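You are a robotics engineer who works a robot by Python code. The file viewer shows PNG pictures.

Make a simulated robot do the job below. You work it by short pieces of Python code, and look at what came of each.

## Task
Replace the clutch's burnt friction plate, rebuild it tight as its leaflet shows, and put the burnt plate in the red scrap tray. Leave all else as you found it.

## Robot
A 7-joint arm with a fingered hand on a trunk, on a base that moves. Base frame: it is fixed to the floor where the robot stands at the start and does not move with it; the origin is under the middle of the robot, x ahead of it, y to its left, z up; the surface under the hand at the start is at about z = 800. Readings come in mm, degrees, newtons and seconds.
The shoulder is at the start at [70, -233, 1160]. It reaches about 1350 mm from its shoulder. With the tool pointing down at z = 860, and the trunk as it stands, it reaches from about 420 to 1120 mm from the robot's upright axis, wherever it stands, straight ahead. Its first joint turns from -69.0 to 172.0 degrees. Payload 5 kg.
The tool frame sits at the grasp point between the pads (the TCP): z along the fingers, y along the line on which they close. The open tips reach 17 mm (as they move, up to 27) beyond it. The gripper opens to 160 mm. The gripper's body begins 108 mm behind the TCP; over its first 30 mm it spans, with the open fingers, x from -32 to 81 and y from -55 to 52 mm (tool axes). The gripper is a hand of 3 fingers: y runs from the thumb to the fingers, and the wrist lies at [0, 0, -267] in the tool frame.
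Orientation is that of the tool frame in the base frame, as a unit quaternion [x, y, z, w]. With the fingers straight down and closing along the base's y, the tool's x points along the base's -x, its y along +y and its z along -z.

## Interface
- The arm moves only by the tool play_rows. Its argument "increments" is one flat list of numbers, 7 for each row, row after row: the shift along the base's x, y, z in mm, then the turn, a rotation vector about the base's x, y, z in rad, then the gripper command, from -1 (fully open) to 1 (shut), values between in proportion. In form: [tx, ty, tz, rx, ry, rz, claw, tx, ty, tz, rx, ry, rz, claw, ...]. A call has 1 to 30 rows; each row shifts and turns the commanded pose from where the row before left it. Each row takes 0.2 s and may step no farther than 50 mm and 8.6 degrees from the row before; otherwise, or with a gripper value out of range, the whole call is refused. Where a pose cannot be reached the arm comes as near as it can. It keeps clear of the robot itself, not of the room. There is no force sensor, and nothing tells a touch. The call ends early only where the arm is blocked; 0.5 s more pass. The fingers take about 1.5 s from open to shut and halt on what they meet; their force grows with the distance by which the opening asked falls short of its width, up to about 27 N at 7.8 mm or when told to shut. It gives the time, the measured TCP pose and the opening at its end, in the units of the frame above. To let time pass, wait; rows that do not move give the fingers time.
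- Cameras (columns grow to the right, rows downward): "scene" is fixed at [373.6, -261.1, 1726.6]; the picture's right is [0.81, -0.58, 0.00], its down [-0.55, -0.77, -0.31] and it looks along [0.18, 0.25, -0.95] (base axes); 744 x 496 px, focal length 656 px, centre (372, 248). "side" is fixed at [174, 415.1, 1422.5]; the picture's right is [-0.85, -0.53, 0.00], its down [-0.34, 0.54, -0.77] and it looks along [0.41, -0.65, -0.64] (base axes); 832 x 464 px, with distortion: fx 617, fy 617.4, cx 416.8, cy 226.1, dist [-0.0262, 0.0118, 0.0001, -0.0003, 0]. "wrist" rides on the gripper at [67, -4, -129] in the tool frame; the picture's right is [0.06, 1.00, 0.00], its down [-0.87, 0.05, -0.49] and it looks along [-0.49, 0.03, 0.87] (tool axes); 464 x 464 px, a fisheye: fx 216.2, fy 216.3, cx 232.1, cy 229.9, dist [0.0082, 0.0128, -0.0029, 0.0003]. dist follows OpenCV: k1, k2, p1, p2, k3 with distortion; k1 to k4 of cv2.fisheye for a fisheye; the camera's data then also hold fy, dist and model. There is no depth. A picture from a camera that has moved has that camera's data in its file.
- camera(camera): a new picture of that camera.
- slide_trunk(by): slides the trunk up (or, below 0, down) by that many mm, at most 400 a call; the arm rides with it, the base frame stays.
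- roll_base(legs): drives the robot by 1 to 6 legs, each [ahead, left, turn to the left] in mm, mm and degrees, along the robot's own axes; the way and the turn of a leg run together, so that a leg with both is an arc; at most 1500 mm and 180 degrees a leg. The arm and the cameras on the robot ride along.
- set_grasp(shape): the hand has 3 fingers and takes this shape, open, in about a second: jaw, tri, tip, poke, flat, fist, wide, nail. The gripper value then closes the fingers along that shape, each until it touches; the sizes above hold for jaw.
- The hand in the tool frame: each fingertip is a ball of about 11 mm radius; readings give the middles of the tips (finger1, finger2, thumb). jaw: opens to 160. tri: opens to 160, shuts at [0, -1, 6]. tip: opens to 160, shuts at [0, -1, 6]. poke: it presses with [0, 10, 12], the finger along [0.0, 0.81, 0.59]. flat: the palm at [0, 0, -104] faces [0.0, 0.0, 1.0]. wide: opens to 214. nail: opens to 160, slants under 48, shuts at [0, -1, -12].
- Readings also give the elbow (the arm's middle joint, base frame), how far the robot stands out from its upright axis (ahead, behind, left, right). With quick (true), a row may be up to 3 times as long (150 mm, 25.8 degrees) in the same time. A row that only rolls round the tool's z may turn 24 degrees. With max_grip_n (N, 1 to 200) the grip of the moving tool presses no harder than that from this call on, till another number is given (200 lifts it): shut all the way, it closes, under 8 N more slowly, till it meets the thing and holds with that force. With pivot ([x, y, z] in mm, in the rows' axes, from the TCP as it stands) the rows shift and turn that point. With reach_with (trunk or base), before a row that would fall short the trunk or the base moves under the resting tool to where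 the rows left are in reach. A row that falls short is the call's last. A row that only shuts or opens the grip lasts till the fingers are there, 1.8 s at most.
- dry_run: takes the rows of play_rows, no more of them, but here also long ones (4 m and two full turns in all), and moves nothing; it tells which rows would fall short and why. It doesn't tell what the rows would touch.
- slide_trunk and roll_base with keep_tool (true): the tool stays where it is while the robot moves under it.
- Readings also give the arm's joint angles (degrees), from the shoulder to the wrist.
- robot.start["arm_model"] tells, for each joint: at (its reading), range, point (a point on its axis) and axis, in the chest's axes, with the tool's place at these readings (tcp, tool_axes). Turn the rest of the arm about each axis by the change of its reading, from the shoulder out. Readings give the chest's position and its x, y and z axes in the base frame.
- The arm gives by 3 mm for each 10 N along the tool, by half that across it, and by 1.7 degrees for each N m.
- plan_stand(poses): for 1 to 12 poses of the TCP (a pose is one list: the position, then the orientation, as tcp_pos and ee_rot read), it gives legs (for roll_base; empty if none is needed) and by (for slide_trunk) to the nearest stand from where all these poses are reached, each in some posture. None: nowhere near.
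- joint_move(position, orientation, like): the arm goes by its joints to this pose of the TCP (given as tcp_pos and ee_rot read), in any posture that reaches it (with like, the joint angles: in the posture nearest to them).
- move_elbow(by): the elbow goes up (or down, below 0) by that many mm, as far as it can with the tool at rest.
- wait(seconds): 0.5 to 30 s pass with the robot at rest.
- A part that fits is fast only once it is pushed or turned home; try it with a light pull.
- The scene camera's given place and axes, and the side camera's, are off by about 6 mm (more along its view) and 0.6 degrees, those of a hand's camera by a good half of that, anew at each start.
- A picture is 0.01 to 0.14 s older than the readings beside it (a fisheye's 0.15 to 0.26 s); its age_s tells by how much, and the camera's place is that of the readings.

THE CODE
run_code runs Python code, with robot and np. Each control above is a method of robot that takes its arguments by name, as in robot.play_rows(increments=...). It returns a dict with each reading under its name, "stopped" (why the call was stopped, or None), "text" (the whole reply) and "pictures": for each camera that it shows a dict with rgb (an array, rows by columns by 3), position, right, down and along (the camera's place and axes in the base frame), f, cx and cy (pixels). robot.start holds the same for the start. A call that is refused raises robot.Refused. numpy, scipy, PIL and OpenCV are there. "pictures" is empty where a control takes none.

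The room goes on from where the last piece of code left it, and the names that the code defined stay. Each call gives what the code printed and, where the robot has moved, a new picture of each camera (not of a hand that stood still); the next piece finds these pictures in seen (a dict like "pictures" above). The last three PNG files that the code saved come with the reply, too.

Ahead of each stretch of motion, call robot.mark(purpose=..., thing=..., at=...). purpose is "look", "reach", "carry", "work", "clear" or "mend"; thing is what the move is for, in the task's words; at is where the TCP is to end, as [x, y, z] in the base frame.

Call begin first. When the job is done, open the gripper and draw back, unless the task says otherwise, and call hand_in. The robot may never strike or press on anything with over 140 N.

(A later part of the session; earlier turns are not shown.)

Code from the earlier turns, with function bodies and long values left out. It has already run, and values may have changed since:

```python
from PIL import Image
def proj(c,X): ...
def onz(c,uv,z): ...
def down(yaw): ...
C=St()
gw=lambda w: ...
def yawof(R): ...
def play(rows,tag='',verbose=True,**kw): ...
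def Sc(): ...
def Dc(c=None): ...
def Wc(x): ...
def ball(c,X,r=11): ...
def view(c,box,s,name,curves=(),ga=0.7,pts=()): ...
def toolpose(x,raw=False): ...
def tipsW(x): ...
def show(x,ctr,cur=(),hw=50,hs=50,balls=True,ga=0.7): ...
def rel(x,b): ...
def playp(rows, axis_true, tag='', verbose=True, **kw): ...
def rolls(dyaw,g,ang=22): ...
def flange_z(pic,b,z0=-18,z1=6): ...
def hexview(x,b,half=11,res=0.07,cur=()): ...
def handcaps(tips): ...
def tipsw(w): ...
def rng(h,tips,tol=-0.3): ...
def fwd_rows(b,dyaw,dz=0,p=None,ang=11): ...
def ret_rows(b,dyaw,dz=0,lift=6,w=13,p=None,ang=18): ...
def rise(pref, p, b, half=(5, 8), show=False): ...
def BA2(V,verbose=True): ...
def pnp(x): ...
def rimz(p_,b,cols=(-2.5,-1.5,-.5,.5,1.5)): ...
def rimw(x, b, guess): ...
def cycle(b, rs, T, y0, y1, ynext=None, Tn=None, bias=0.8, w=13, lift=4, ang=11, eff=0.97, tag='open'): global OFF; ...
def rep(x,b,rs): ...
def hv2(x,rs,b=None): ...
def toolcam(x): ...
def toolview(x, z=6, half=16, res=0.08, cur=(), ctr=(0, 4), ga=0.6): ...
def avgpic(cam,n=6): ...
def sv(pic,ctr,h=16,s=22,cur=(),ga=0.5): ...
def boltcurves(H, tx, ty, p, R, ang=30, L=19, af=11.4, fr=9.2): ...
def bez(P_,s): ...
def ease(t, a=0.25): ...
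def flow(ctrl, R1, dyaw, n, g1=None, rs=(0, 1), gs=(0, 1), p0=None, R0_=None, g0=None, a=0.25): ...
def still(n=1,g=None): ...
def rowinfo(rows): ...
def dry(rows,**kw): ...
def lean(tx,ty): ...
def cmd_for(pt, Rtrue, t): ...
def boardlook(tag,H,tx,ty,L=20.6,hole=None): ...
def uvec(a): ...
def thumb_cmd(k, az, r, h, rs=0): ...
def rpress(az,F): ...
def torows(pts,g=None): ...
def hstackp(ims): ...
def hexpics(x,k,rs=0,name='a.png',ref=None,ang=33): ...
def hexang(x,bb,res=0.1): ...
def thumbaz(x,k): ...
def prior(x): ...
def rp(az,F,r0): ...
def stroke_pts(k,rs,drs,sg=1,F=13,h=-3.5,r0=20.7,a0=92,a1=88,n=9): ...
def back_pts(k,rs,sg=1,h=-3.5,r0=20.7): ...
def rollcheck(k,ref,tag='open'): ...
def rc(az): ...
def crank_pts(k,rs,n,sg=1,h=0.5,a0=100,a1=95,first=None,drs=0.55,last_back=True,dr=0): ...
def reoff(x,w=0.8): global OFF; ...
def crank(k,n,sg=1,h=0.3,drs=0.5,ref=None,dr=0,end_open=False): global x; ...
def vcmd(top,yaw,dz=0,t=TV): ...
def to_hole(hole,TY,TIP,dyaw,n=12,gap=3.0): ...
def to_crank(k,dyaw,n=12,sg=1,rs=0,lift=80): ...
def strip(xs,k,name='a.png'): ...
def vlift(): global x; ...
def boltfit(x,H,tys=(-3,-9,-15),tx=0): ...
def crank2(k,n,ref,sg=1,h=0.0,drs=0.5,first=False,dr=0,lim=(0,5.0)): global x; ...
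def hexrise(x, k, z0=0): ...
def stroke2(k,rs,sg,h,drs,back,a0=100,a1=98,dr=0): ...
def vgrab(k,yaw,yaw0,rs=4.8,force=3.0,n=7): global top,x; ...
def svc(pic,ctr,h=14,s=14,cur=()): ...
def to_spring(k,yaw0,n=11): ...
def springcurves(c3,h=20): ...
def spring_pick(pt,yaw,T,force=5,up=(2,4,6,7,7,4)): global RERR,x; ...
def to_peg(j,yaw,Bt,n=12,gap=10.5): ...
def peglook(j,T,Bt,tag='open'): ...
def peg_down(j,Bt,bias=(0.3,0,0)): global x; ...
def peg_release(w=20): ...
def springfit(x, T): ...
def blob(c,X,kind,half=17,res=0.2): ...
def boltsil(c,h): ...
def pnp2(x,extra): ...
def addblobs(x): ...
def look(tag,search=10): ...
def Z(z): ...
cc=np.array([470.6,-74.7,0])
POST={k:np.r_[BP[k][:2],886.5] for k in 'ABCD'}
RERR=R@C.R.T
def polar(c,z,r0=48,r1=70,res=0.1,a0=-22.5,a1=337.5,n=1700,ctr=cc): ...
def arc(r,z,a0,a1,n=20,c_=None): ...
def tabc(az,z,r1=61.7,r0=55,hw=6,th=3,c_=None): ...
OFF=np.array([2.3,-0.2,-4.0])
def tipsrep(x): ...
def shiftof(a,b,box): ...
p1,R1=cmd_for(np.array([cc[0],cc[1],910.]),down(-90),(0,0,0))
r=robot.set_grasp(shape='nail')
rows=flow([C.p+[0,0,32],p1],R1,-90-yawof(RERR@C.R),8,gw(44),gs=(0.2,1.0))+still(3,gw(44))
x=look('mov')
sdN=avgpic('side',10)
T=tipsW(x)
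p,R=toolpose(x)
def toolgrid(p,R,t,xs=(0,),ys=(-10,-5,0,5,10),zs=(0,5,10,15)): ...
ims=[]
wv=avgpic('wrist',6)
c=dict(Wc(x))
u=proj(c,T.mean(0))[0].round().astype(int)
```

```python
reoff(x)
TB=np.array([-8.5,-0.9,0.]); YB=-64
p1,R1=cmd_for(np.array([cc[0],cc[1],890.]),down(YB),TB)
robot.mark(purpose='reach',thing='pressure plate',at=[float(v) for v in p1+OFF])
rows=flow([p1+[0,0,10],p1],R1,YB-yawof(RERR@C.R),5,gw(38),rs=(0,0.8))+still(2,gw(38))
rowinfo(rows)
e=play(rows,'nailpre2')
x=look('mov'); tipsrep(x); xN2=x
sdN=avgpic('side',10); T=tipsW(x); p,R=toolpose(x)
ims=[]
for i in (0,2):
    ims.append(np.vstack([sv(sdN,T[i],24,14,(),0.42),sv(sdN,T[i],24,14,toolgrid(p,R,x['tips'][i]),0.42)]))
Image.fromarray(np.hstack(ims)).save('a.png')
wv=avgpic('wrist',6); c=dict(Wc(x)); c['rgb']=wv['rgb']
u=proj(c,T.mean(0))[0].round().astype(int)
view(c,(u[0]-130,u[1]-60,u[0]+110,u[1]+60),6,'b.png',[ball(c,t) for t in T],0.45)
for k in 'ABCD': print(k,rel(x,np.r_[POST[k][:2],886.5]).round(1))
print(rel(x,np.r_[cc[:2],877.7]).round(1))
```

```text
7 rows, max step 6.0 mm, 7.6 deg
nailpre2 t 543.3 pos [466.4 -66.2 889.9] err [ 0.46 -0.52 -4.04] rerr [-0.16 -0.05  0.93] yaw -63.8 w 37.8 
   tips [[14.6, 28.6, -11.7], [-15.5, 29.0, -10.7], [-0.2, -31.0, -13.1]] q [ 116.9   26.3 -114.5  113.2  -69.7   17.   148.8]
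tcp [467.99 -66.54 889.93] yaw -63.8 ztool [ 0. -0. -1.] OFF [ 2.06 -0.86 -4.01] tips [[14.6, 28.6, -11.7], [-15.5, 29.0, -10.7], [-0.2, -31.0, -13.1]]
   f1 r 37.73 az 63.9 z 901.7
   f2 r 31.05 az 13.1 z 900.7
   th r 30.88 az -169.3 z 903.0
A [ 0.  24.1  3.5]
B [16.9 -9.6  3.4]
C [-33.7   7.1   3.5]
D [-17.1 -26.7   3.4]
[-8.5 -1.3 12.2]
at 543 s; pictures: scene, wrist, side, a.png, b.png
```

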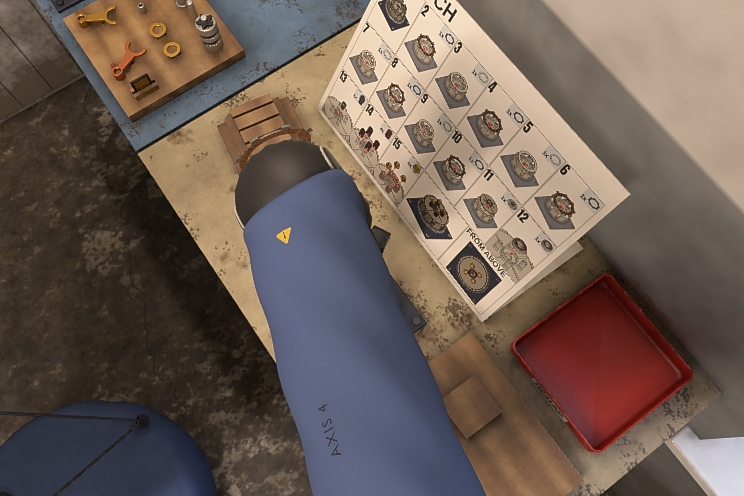

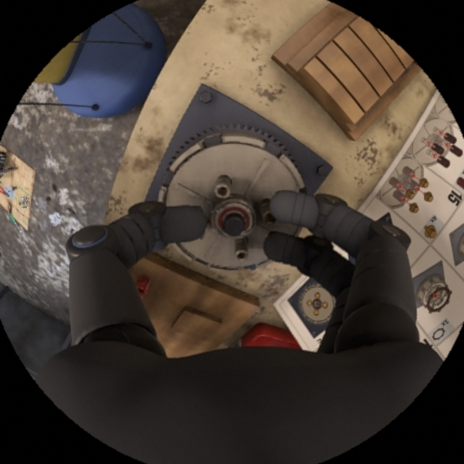

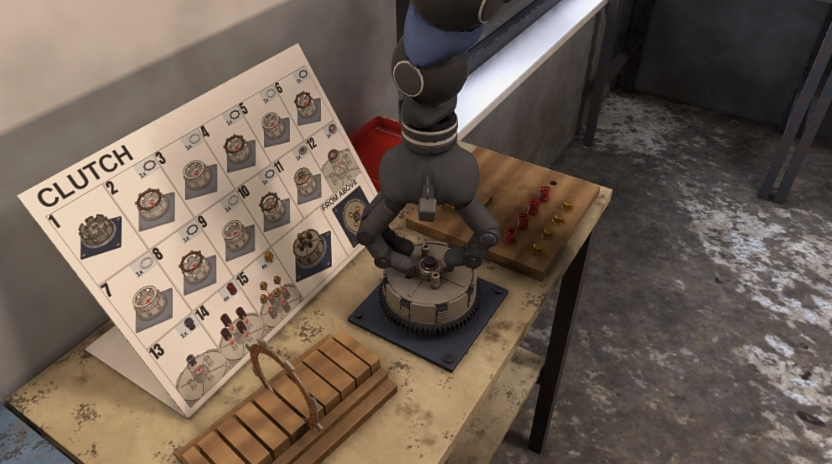

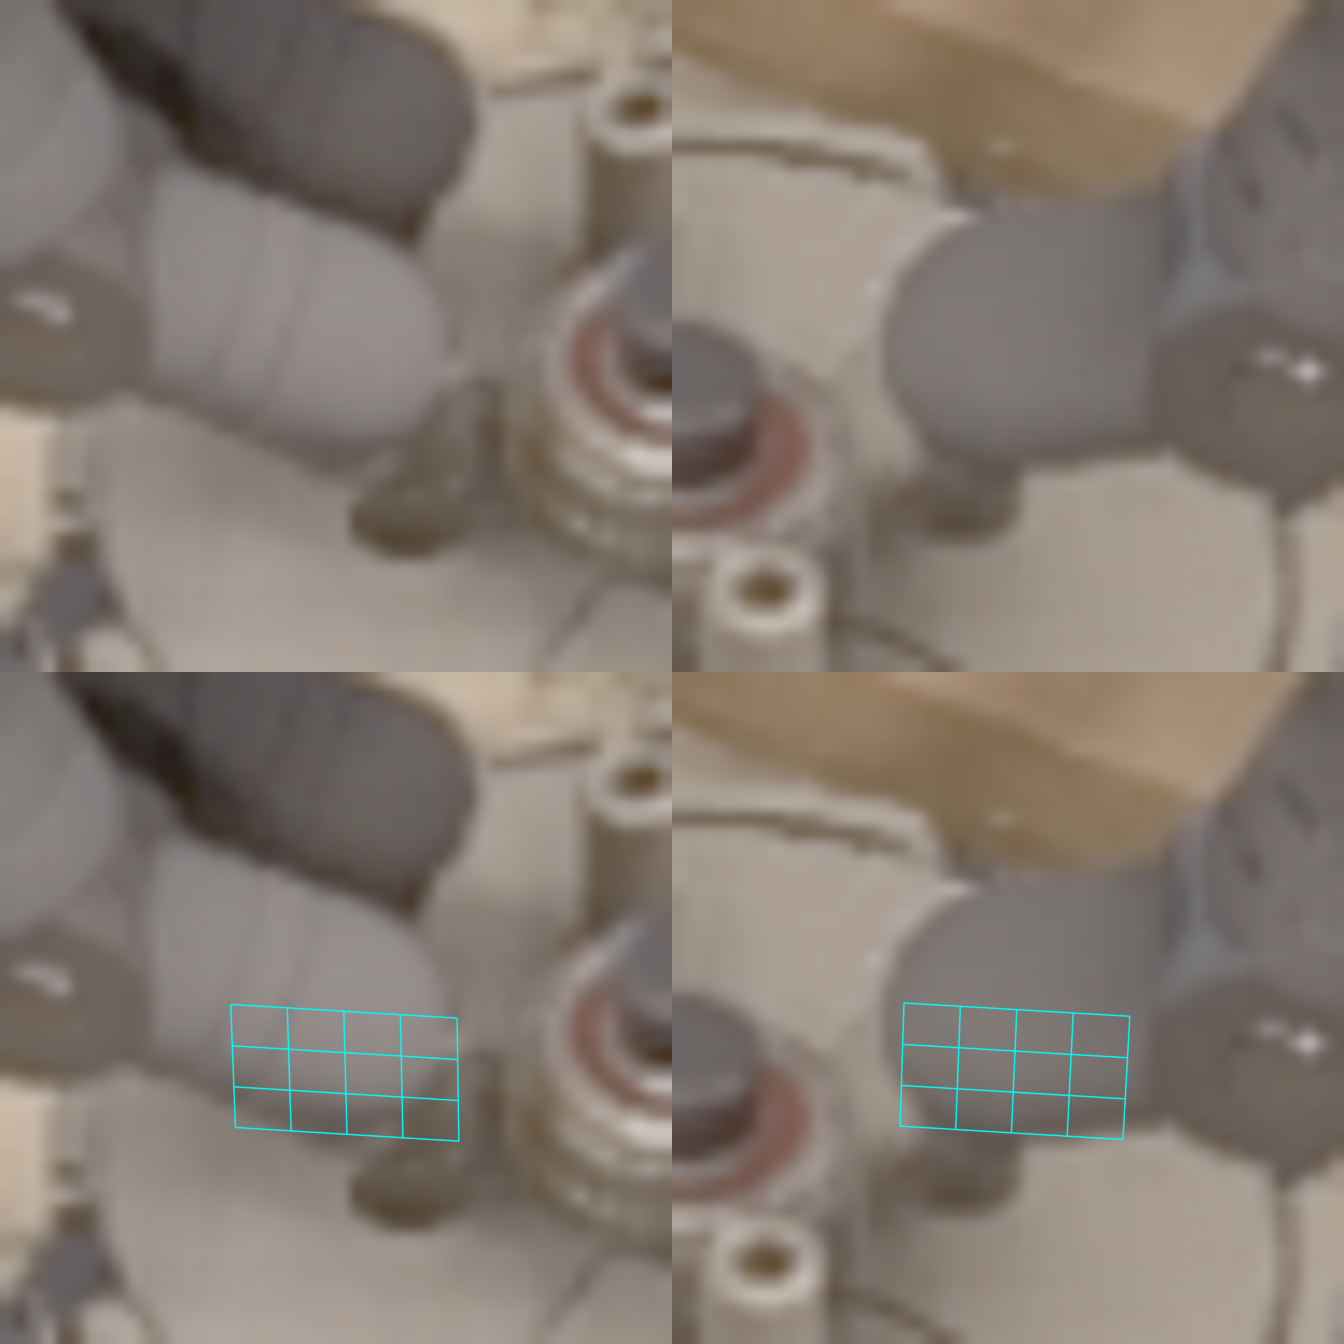

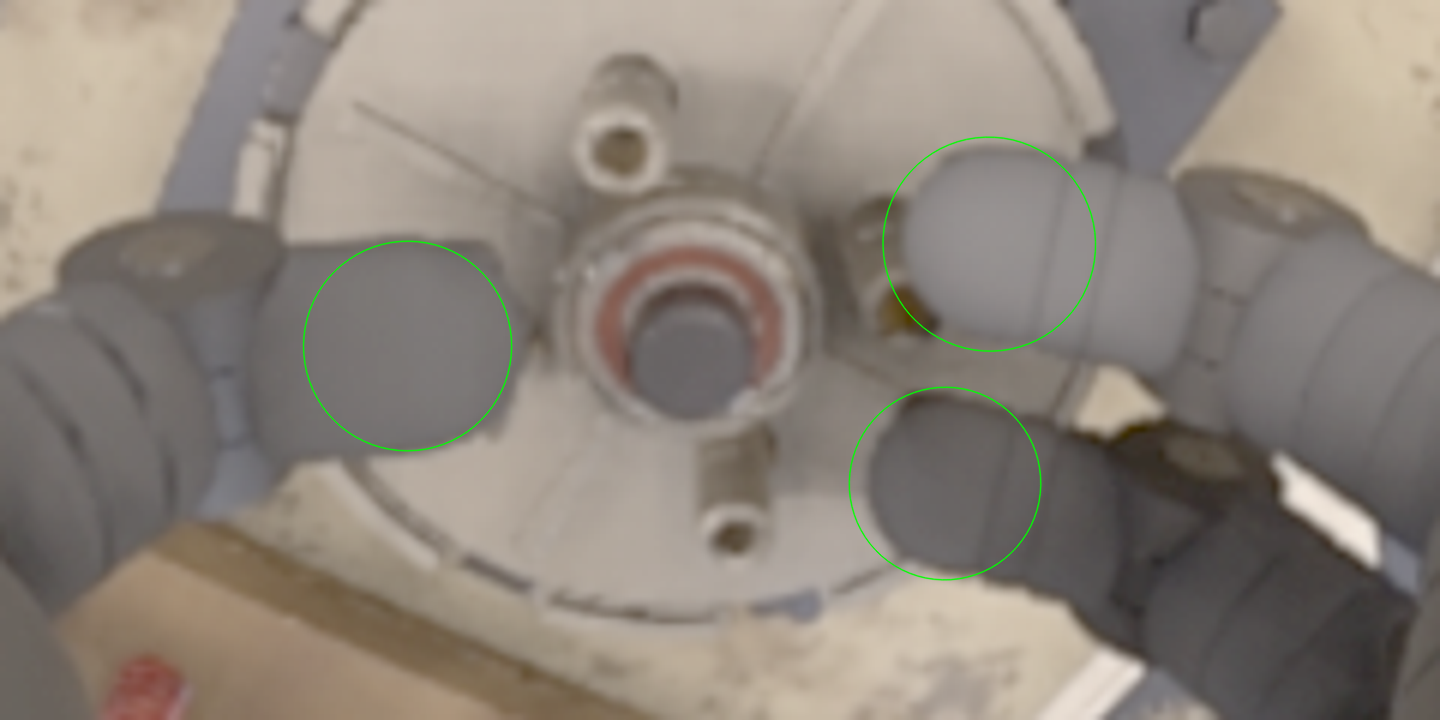

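```python
d=Dc(sdN)
ub=proj(c,T.mean(0))[0].round().astype(int)
def wpx(a,b): return np.array([ub[0]-130+(a+.5)/6-.5,ub[1]-60+(b+.5)/6-.5])
def spx(i,a,b):
    u=proj(d,T[i])[0].round().astype(int); return np.array([u[0]-24+(a+.5)/14-.5,u[1]-24+(b+.5)/14-.5])
from scipy.optimize import least_squares
def tri2(uw,us,X0):
    f=lambda X:np.r_[proj(c,X)[0]-uw,proj(d,X)[0]-us]
    s=least_squares(f,X0); return s.x,s.fun
X,res=tri2(wpx(912,398),spx(0,412,240),T[1]); print('f2 corner',rel(x,X).round(1),(rel(x,X)-x['tips'][1]).round(1),res.round(2))
for a,b in ((925,470),(935,480),(915,460)):
    X,res=tri2(wpx(495,241),spx(2,a-672,b),T[2]); print('th corner',rel(x,X).round(1),(rel(x,X)-x['tips'][2]).round(1),res.round(2))
X,res=tri2(wpx(170,258),spx(2,1285-672,392),T[2]); print('th DIP',rel(x,X).round(1),(rel(x,X)-x['tips'][2]).round(1),res.round(2))
X,res=tri2(wpx(1268,200),spx(0,40,325),T[0]); print('f1 DIP',rel(x,X).round(1),(rel(x,X)-x['tips'][0]).round(1),res.round(2))
view(d,(385,235,480,290),14,'a.png',(),0.35)
u=proj(c,T.mean(0))[0].round().astype(int)
view(c,(u[0]-90,u[1]-45,u[0]+70,u[1]+45),9,'b.png',(),0.3)
```

```text
f2 corner [-9.5 25.5 -1.9] [ 6.  -3.5  8.8] [-0.16 -0.07 -0.28 -0.14]
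th corner [  8.1 -23.   -3.9] [8.3 8.  9.2] [-0.28  0.08 -0.53  0.15]
th corner [  7.1 -23.4  -1.5] [ 7.3  7.6 11.6] [-0.48  0.13 -0.89  0.26]
th corner [  9.2 -22.5  -6.3] [9.4 8.5 6.8] [-0.08  0.02 -0.16  0.05]
th DIP [ 11.2 -54.4 -18.6] [ 11.4 -23.4  -5.5] [-0.16  0.12 -0.3   0.26]
f1 DIP [ 25.8  53.5 -21.7] [ 11.2  24.9 -10. ] [0.02 0.02 0.05 0.04]
at 543 s; pictures: a.png, b.png
```

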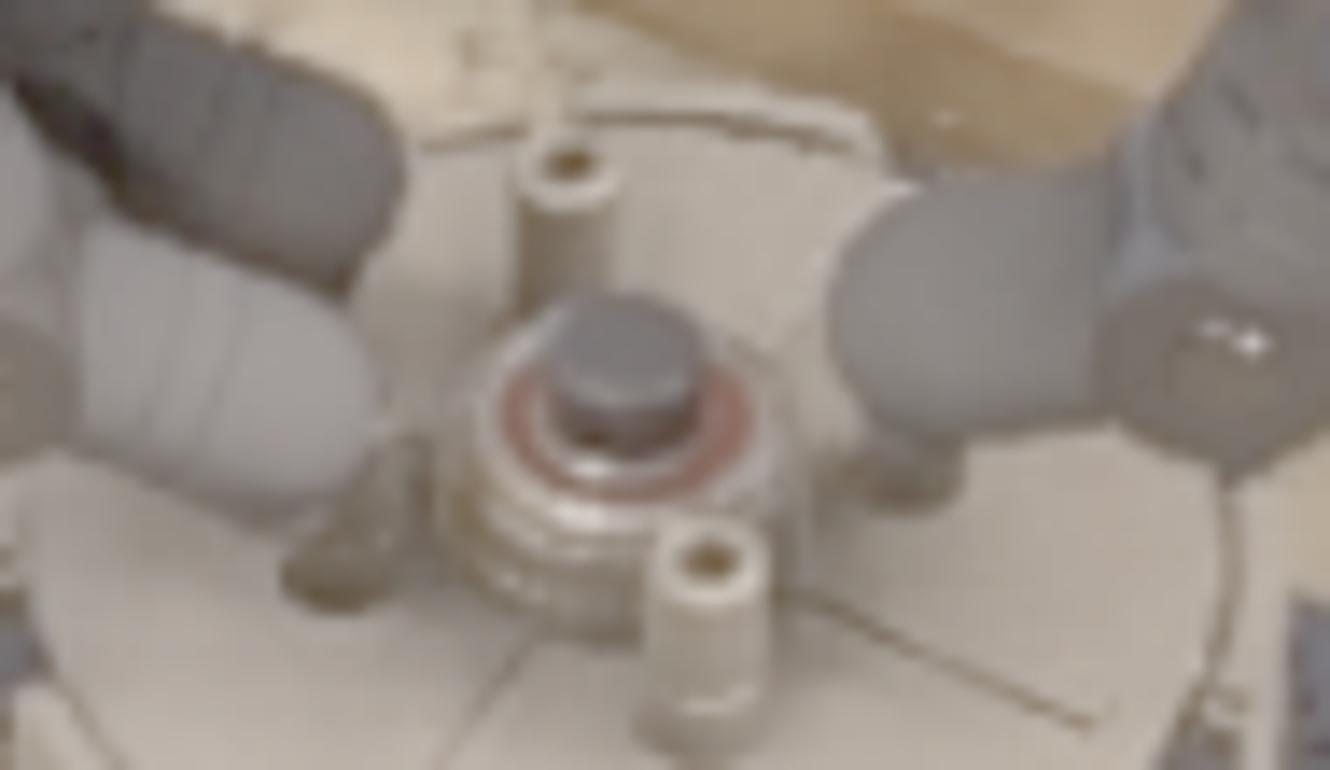

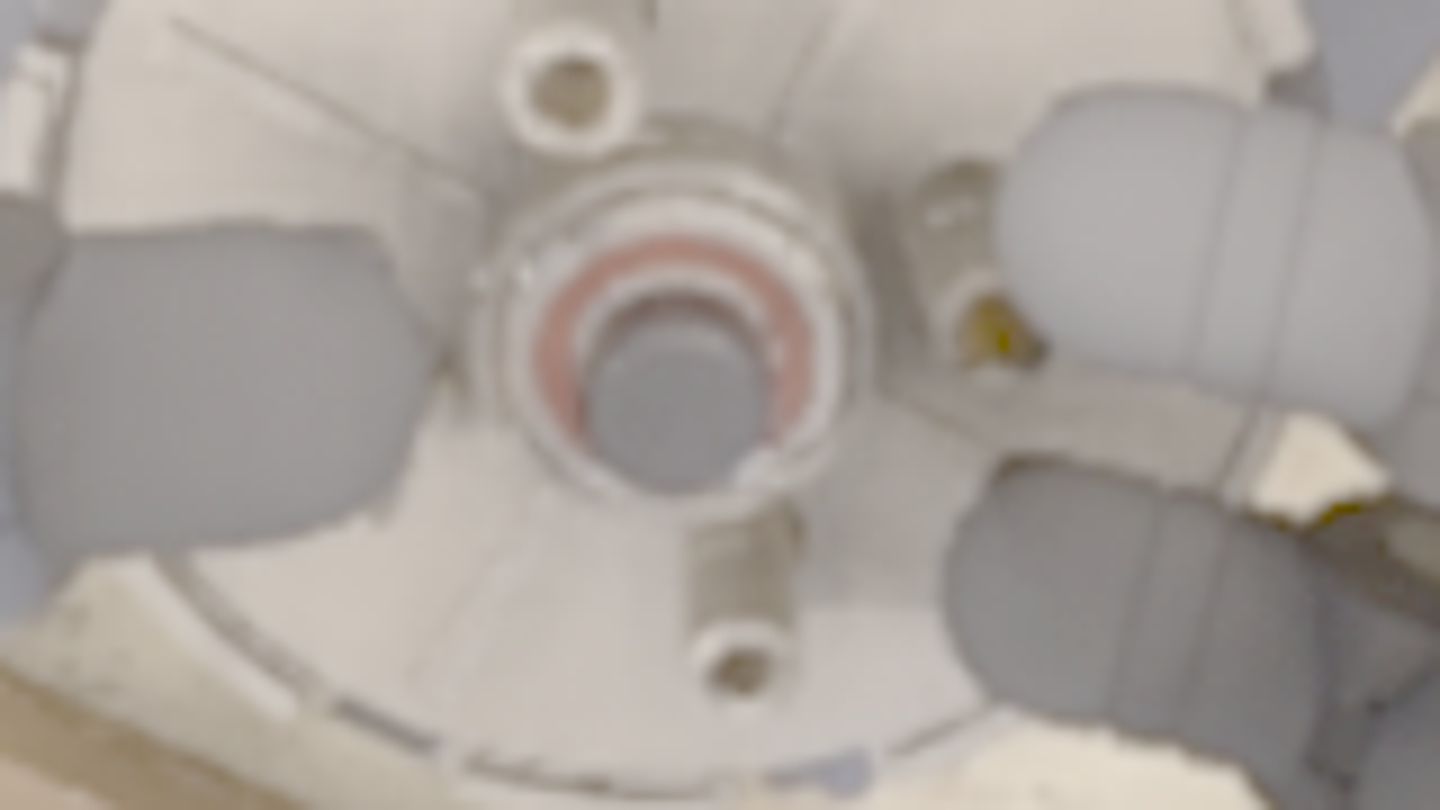

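```python
reoff(x)
TB=np.array([-8.2,0.2,0.])
p1,R1=cmd_for(np.array([cc[0],cc[1],874.4]),down(YB),TB)
robot.mark(purpose='reach',thing='pressure plate',at=[float(v) for v in p1+OFF])
rows=flow([p1+[0,0,9],p1],R1,0,4,gw(38))+still(2,gw(38))
e=play(rows,'naildown')
x=look('open'); tipsrep(x); reoff(x)
for k in 'ABCD': print(k,rel(x,np.r_[POST[k][:2],886.5]).round(1))
b=rel(x,np.r_[cc[:2],877.7]); print(b.round(1))
ok=abs(b[0]+8.2)<1.0 and abs(b[1]-0.2)<1.6 and -4.3<b[2]<-2.4
print(ok)
if ok:
    e=play(still(1,gw(15))+still(2,gw(15)),'nailshut',max_grip_n=16)
    x=look('pull'); tipsrep(x); print(rel(x,np.r_[cc[:2],877.7]).round(1))
xS=x
show(x,np.array([cc[0],cc[1],880]),(),hw=70,hs=45,balls=False,ga=0.45)
```

```text
naildown t 544.7 pos [467.7 -66.6 874.1] err [ 2.87 -0.07 -4.29] rerr [-0.06 -0.11  0.93] yaw -63.8 w 37.8 
   tips [[14.6, 28.6, -11.7], [-15.5, 29.0, -10.7], [-0.2, -31.0, -13.1]] q [ 116.    26.2 -115.4  113.5  -68.7   15.6  149.2]
tcp [467.25 -66.93 875.06] yaw -63.9 ztool [ 0.  0. -1.] OFF [ 2.42 -0.39 -3.33] tips [[14.6, 28.6, -11.7], [-15.5, 29.0, -10.7], [-0.2, -31.0, -13.1]]
   f1 r 37.03 az 64.6 z 886.8
   f2 r 30.20 az 12.6 z 885.9
   th r 31.73 az -169.0 z 888.0
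A [  0.1  25.  -11.4]
B [ 16.9  -8.7 -11.5]
C [-33.7   8.  -11.4]
D [-17.2 -25.7 -11.5]
[-8.5 -0.4 -2.6]
True
nailshut t 546.0 pos [465.3 -68.1 876.1] err [ 0.47 -1.57 -2.29] rerr [-0.25  0.01  0.77] yaw -63.9 w 21.5 
   tips [[15.0, 15.2, -15.0], [-15.2, 23.4, -11.5], [0.6, -24.0, -13.8]] q [ 116.    26.2 -115.4  113.5  -68.8   15.7  149.2]
tcp [466.12 -67.52 875.48] yaw -64.0 ztool [ 0.  0. -1.] OFF [ 1.3  -0.99 -2.91] tips [[15.0, 15.2, -15.0], [-15.2, 23.4, -11.5], [0.6, -24.0, -13.8]]
   f1 r 27.42 az 84.7 z 890.5
   f2 r 23.49 az 9.2 z 887.1
   th r 26.50 az -173.8 z 889.2
[-8.4  0.9 -2.2]
at 546 s; pictures: scene, wrist, side, a.png, b.png
```

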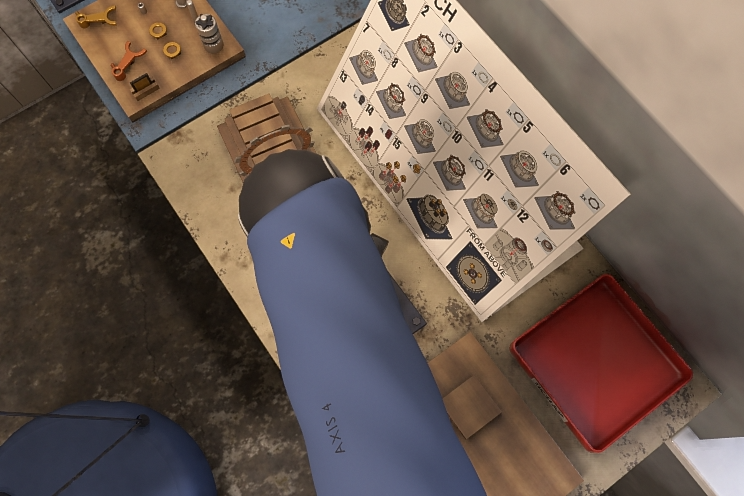

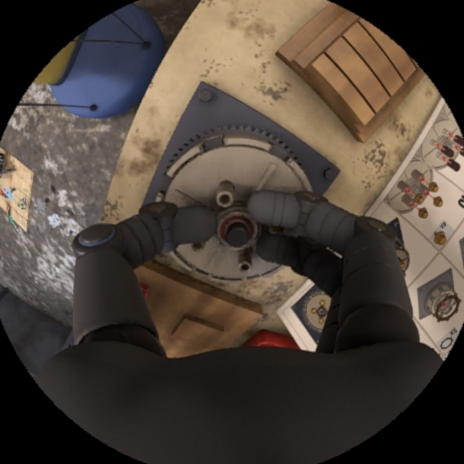

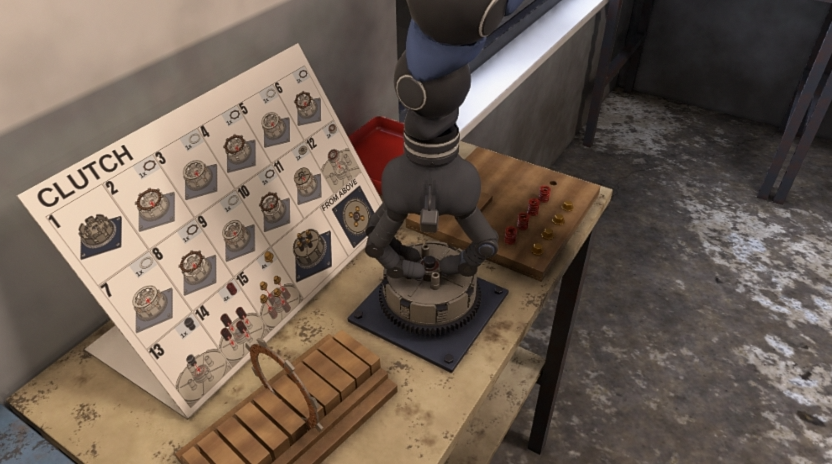

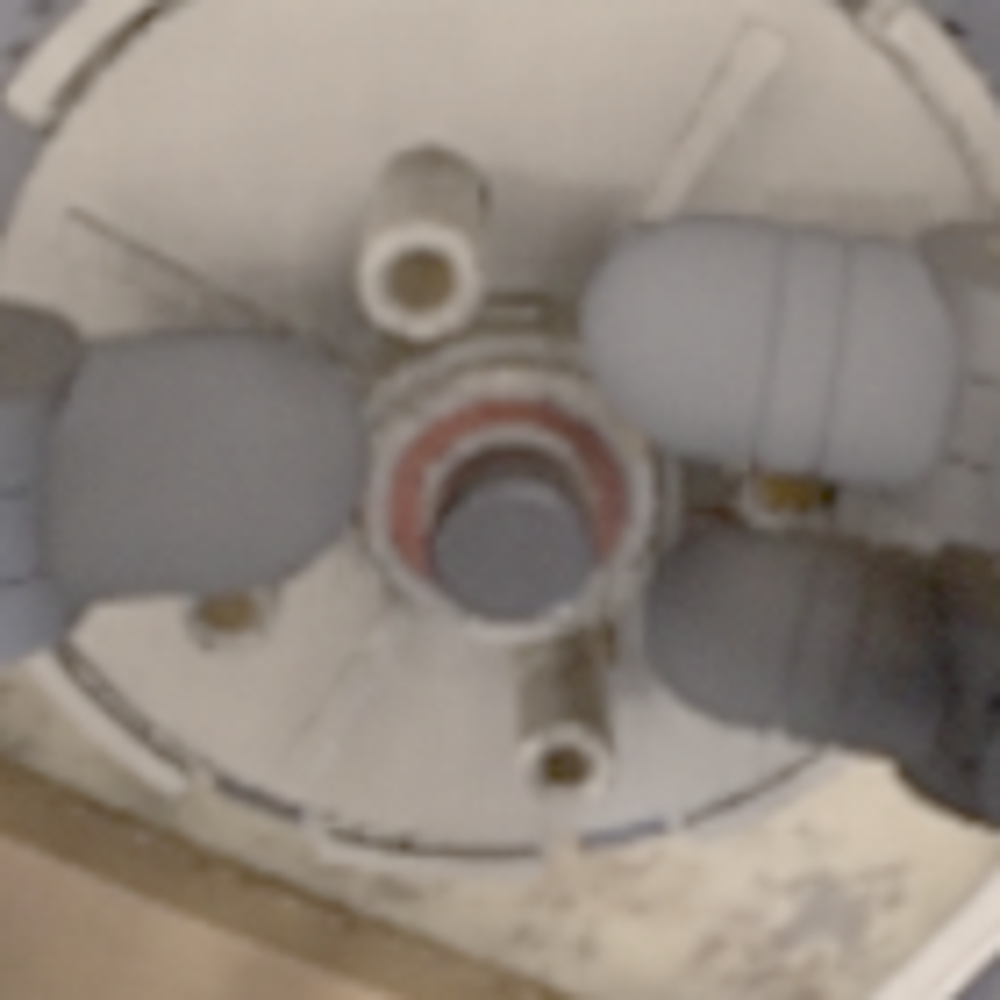

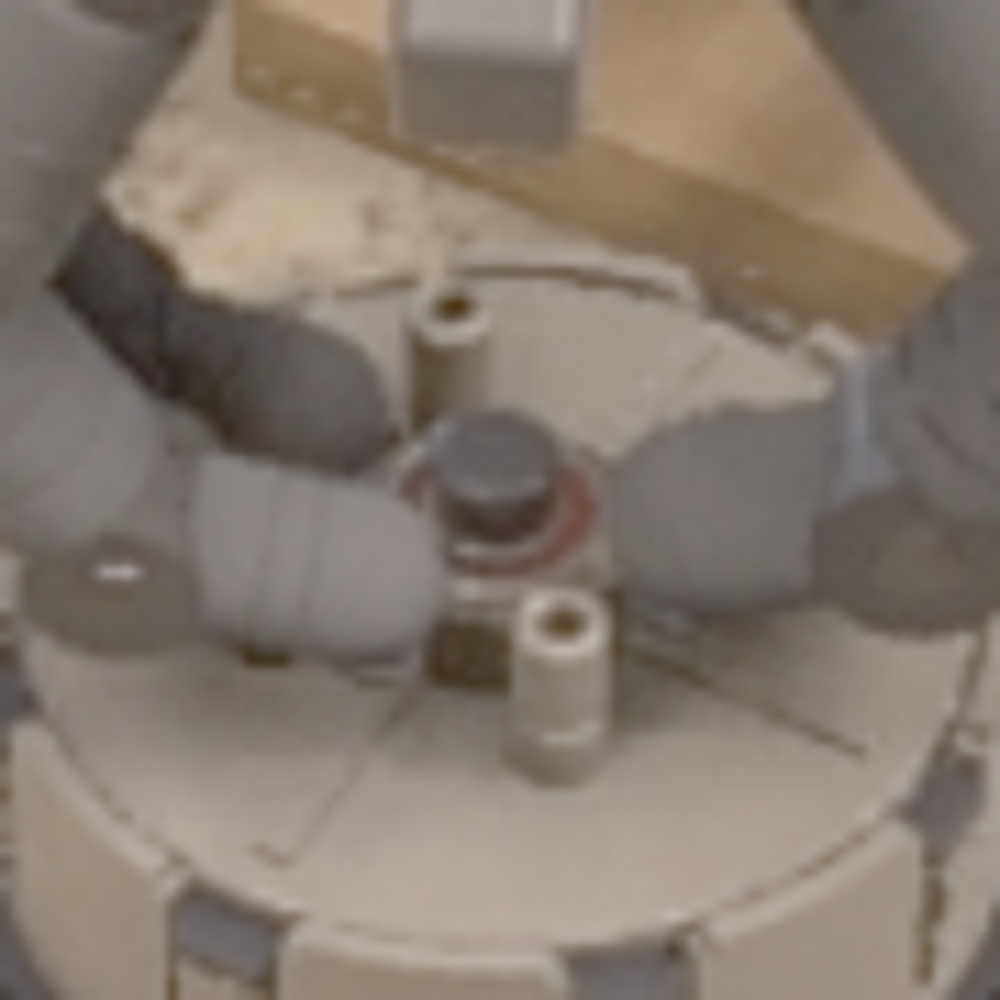

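```python
robot.mark(purpose='carry',thing='pressure plate',at=[float(v) for v in C.p+OFF+[0,0,10]])
rows=torows([C.p+[0,0,2],C.p+[0,0,6],C.p+[0,0,10]])+still(2)
e=play(rows,'naillift')
x=look('pull'); tipsrep(x); xL=x
print('pusher',shiftof(xS['pics']['side']['rgb'],x['pics']['side']['rgb'],(424,256,437,268))[0].round(2),'cuff',shiftof(xS['pics']['side']['rgb'],x['pics']['side']['rgb'],(412,136,450,160))[0].round(2))
show(x,np.array([cc[0],cc[1],880]),(),hw=110,hs=60,balls=False,ga=0.55)
```

```text
naillift t 547.5 pos [465.5 -66.5 884.6] err [ 0.67  0.03 -3.79] rerr [-0.03  0.15  0.51] yaw -64.2 w 18.0 
   tips [[15.2, 14.1, -14.1], [-15.0, 24.9, -10.2], [-0.3, -23.1, -13.5]] q [ 116.5   26.3 -114.9  113.4  -69.2   16.6  149.2]
tcp [466.29 -67.55 883.84] yaw -64.2 ztool [-0.  0. -1.] OFF [ 1.46 -1.02 -4.55] tips [[15.2, 14.1, -14.1], [-15.0, 24.9, -10.2], [-0.3, -23.1, -13.5]]
   f1 r 27.00 az 86.2 z 898.0
   f2 r 25.06 az 10.3 z 894.0
   th r 25.16 az -172.6 z 897.3
pusher [-0.48 -4.22] cuff [-0.92 -7.37]
at 547 s; pictures: scene, wrist, side, a.png, b.png
```

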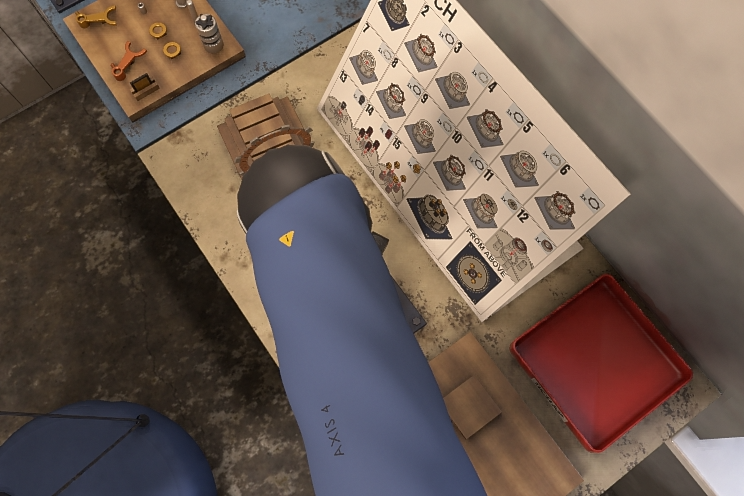

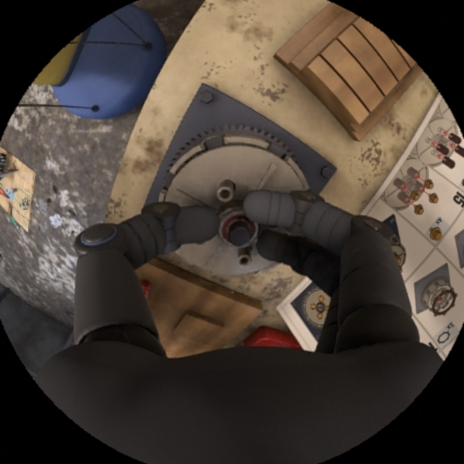

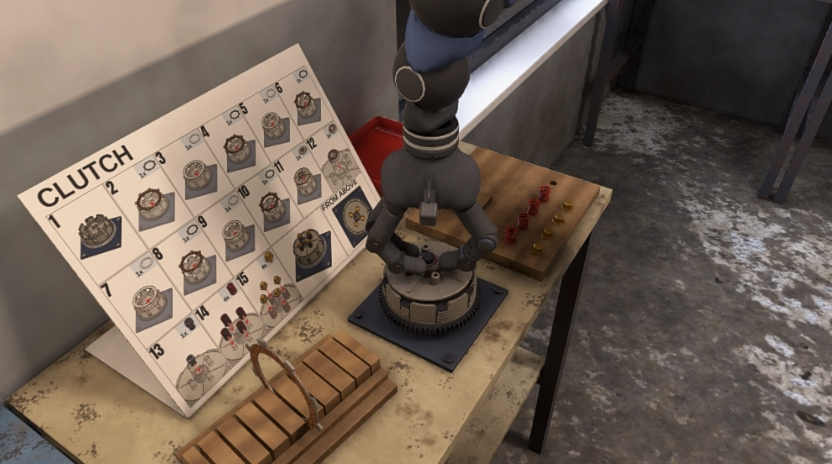

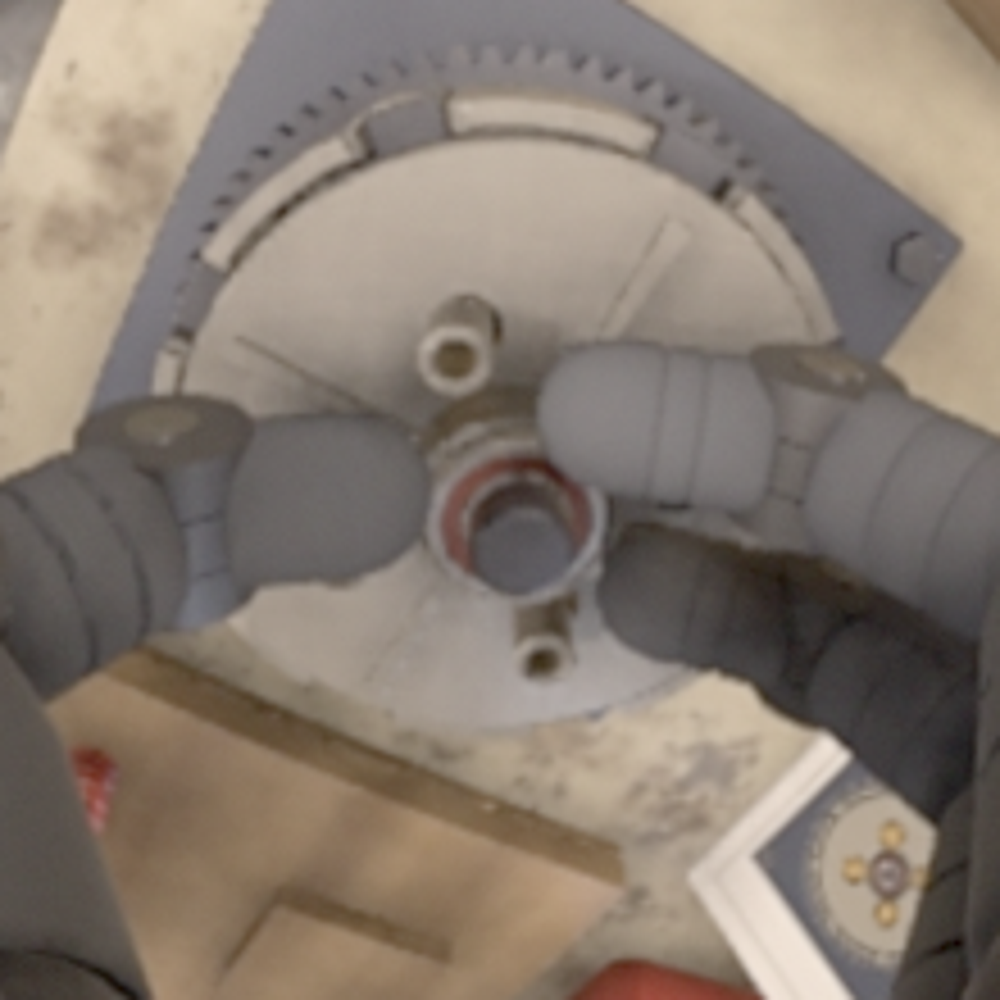

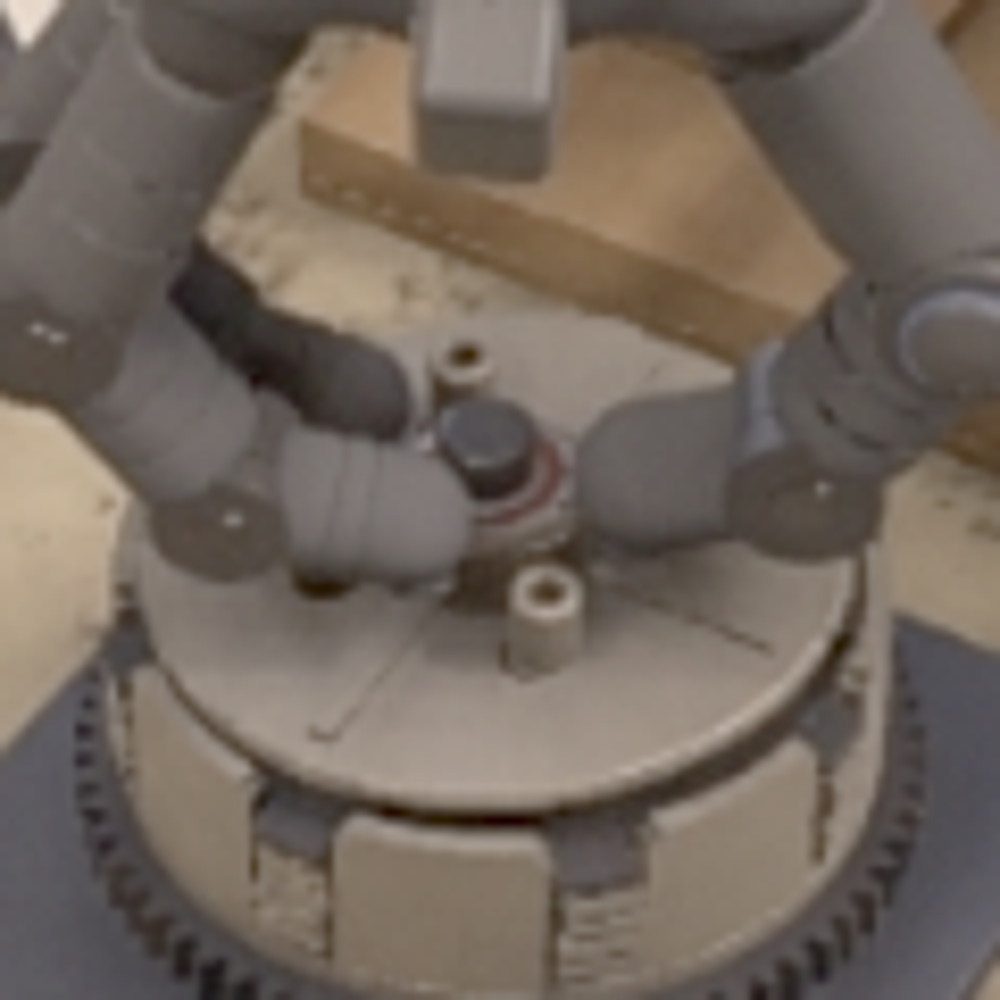

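```python
sdL=avgpic('side',12)
view(Dc(sdL),(150,295,255,410),10,'a.png',(),0.8)
scL=avgpic('scene',8)
view(Sc() if False else dict(Sc(),rgb=scL['rgb']),(315,70,405,160),11,'b.png',(),0.8)
view(dict(Sc(),rgb=scL['rgb']),(420,320,600,490),6,'c.png',(),0.7)
```

```text
at 547 s; pictures: a.png, b.png, c.png
```

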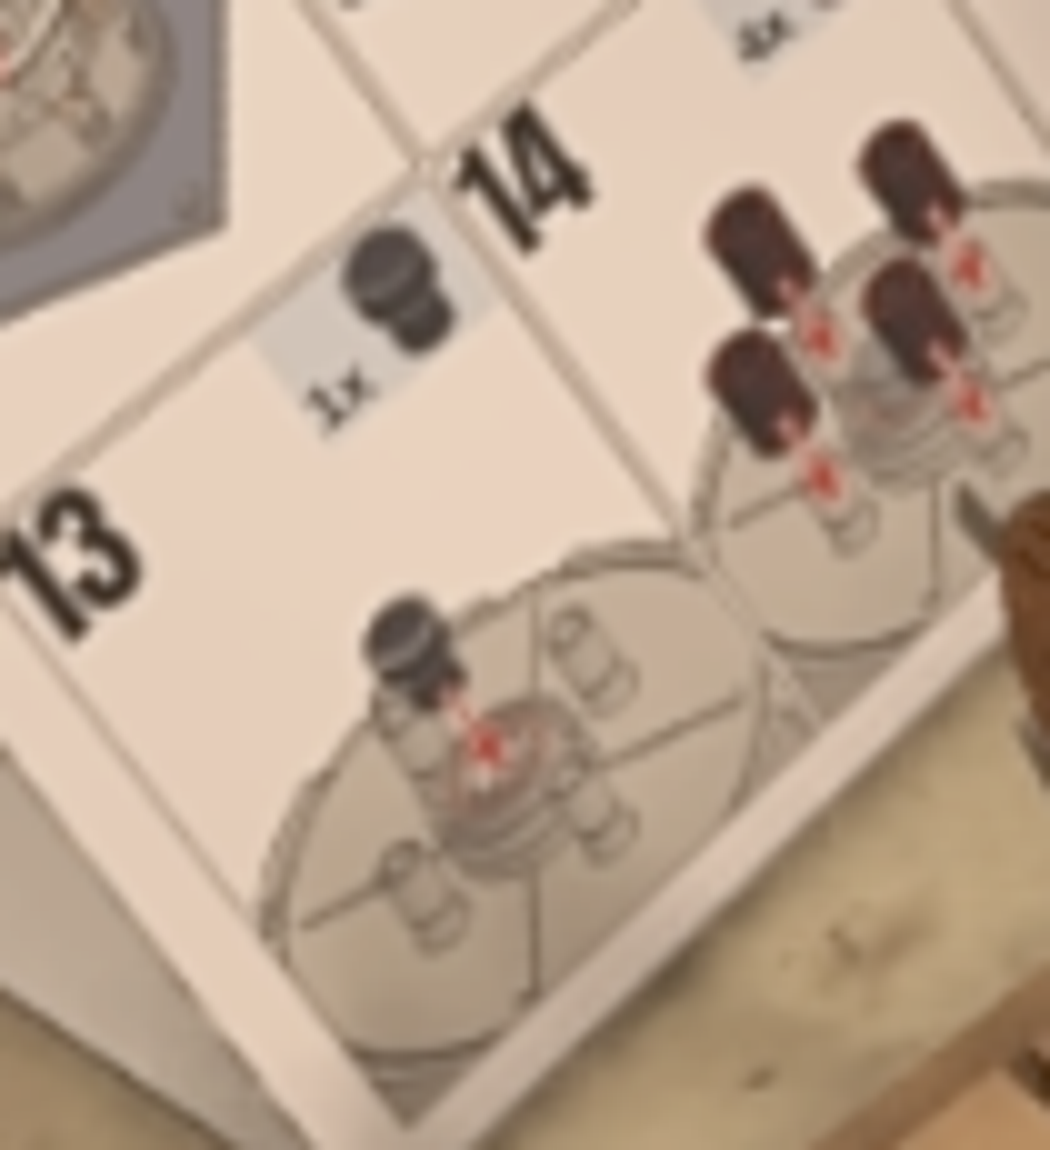

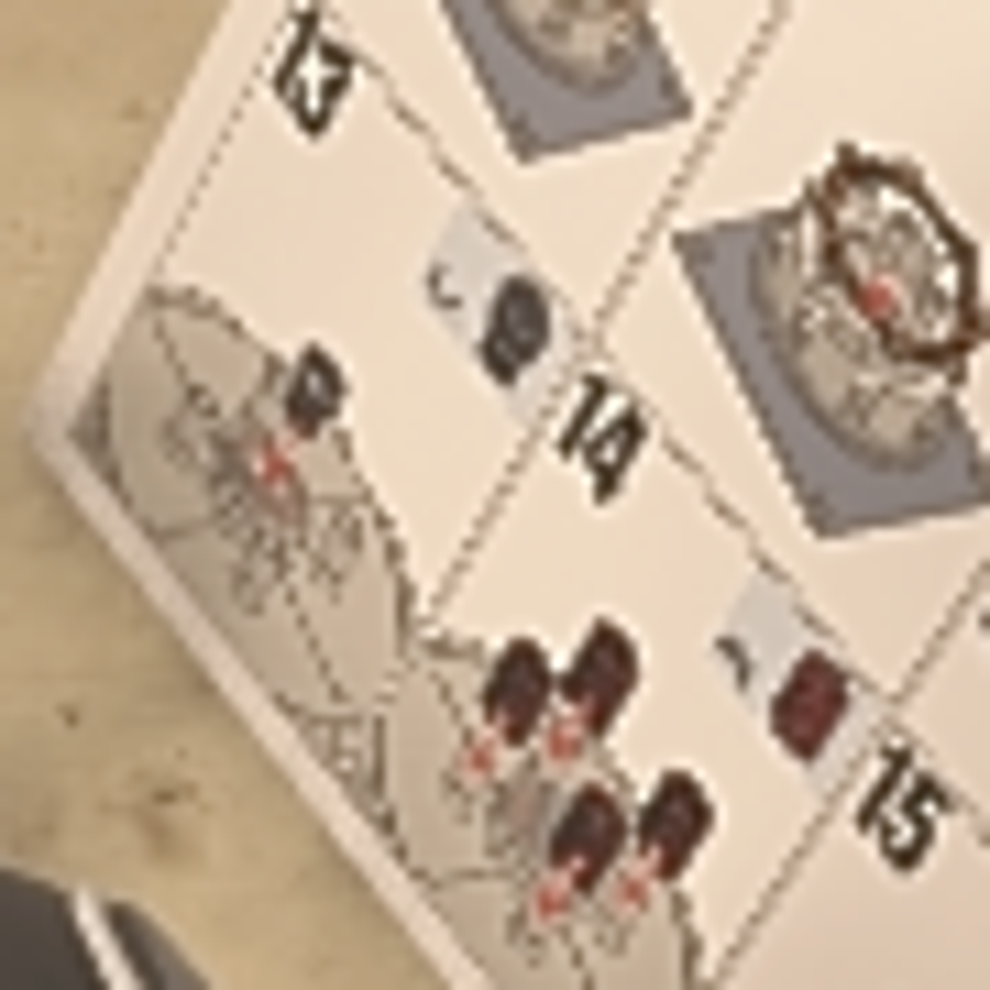

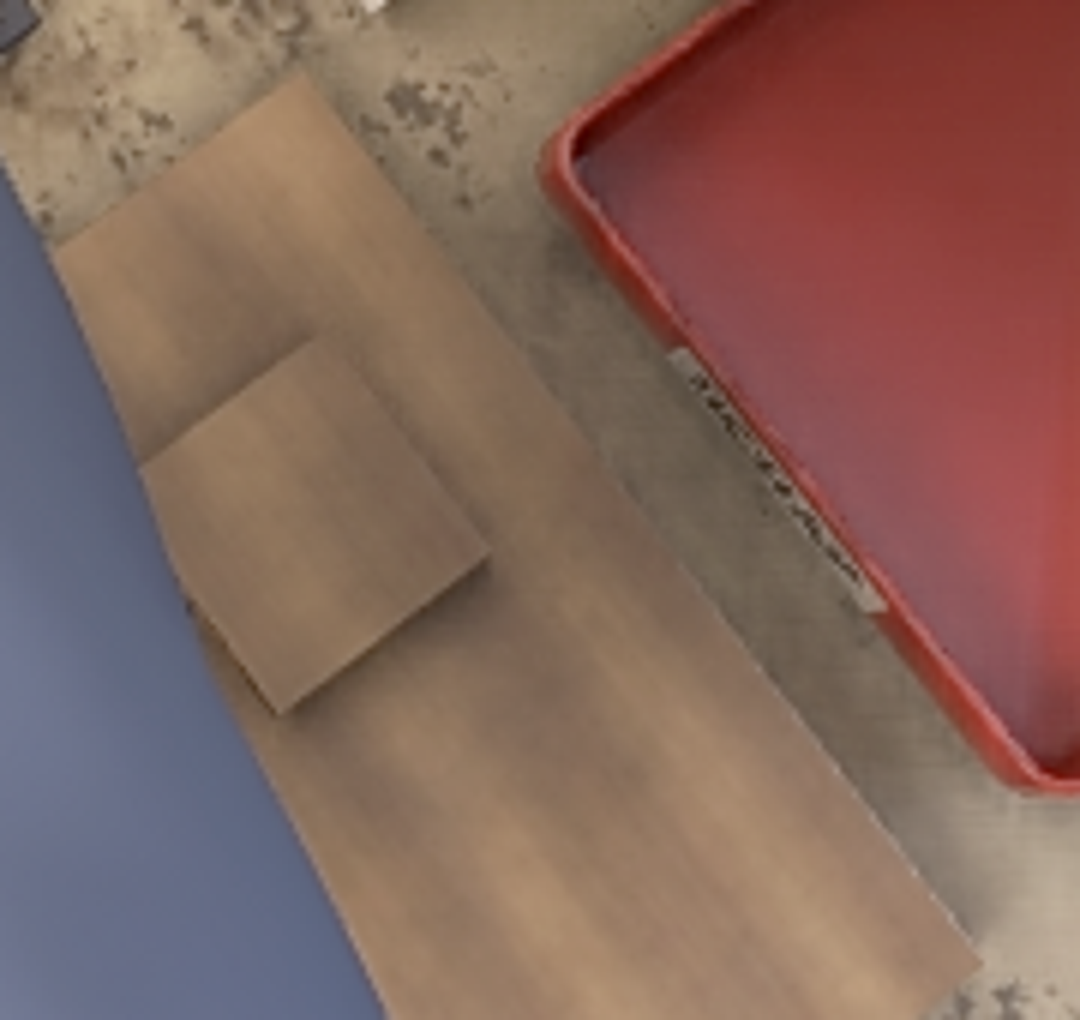

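```python
cS=Sc()
cr=[onz(cS,np.array([420+(a+.5)/6-.5,320+(b+.5)/6-.5]),829.5) for a,b in ((320,338),(490,550),(280,714))]
cr=np.array(cr).reshape(3,3); print(cr, (cr[0]+cr[2])/2)
robot.mark(purpose='carry',thing='pressure plate',at=[float(v) for v in C.p+OFF+[0,0,28]])
rows=torows([C.p+[-0.3,-0.2,4],C.p+[-0.3,-0.2,10],C.p+[-0.3,-0.2,16],C.p+[-0.3,-0.2,22],C.p+[-0.3,-0.2,27]])+still(2)
e=play(rows,'naillift2')
x=look('pull'); tipsrep(x); xL2=x
show(x,np.array([cc[0],cc[1],895]),(),hw=110,hs=65,balls=False,ga=0.55)
```

```text
[[ 551.78 -251.72  829.5 ]
 [ 553.25 -309.99  829.5 ]
 [ 493.91 -309.97  829.5 ]] [ 522.85 -280.85  829.5 ]
naillift2 t 549.1 pos [466.1 -66.3 911.7] err [ 1.57  0.43 -3.69] rerr [-0.03  0.15  0.67] yaw -64.0 w 13.3 
   tips [[14.8, 18.3, -10.8], [-14.7, 17.4, -11.5], [0.5, -20.0, -13.0]] q [ 118.7   26.5 -114.3  113.3  -70.1   18.9  148.9]
tcp [466.49 -67.27 911.44] yaw -64.0 ztool [ 0.  0. -1.] OFF [ 1.96 -0.54 -3.96] tips [[14.8, 18.3, -10.8], [-14.7, 17.4, -11.5], [0.5, -20.0, -13.0]]
   f1 r 29.31 az 78.5 z 922.3
   f2 r 18.05 az 5.7 z 922.9
   th r 22.33 az -177.6 z 924.4
at 549 s; pictures: scene, wrist, side, a.png, b.png
```

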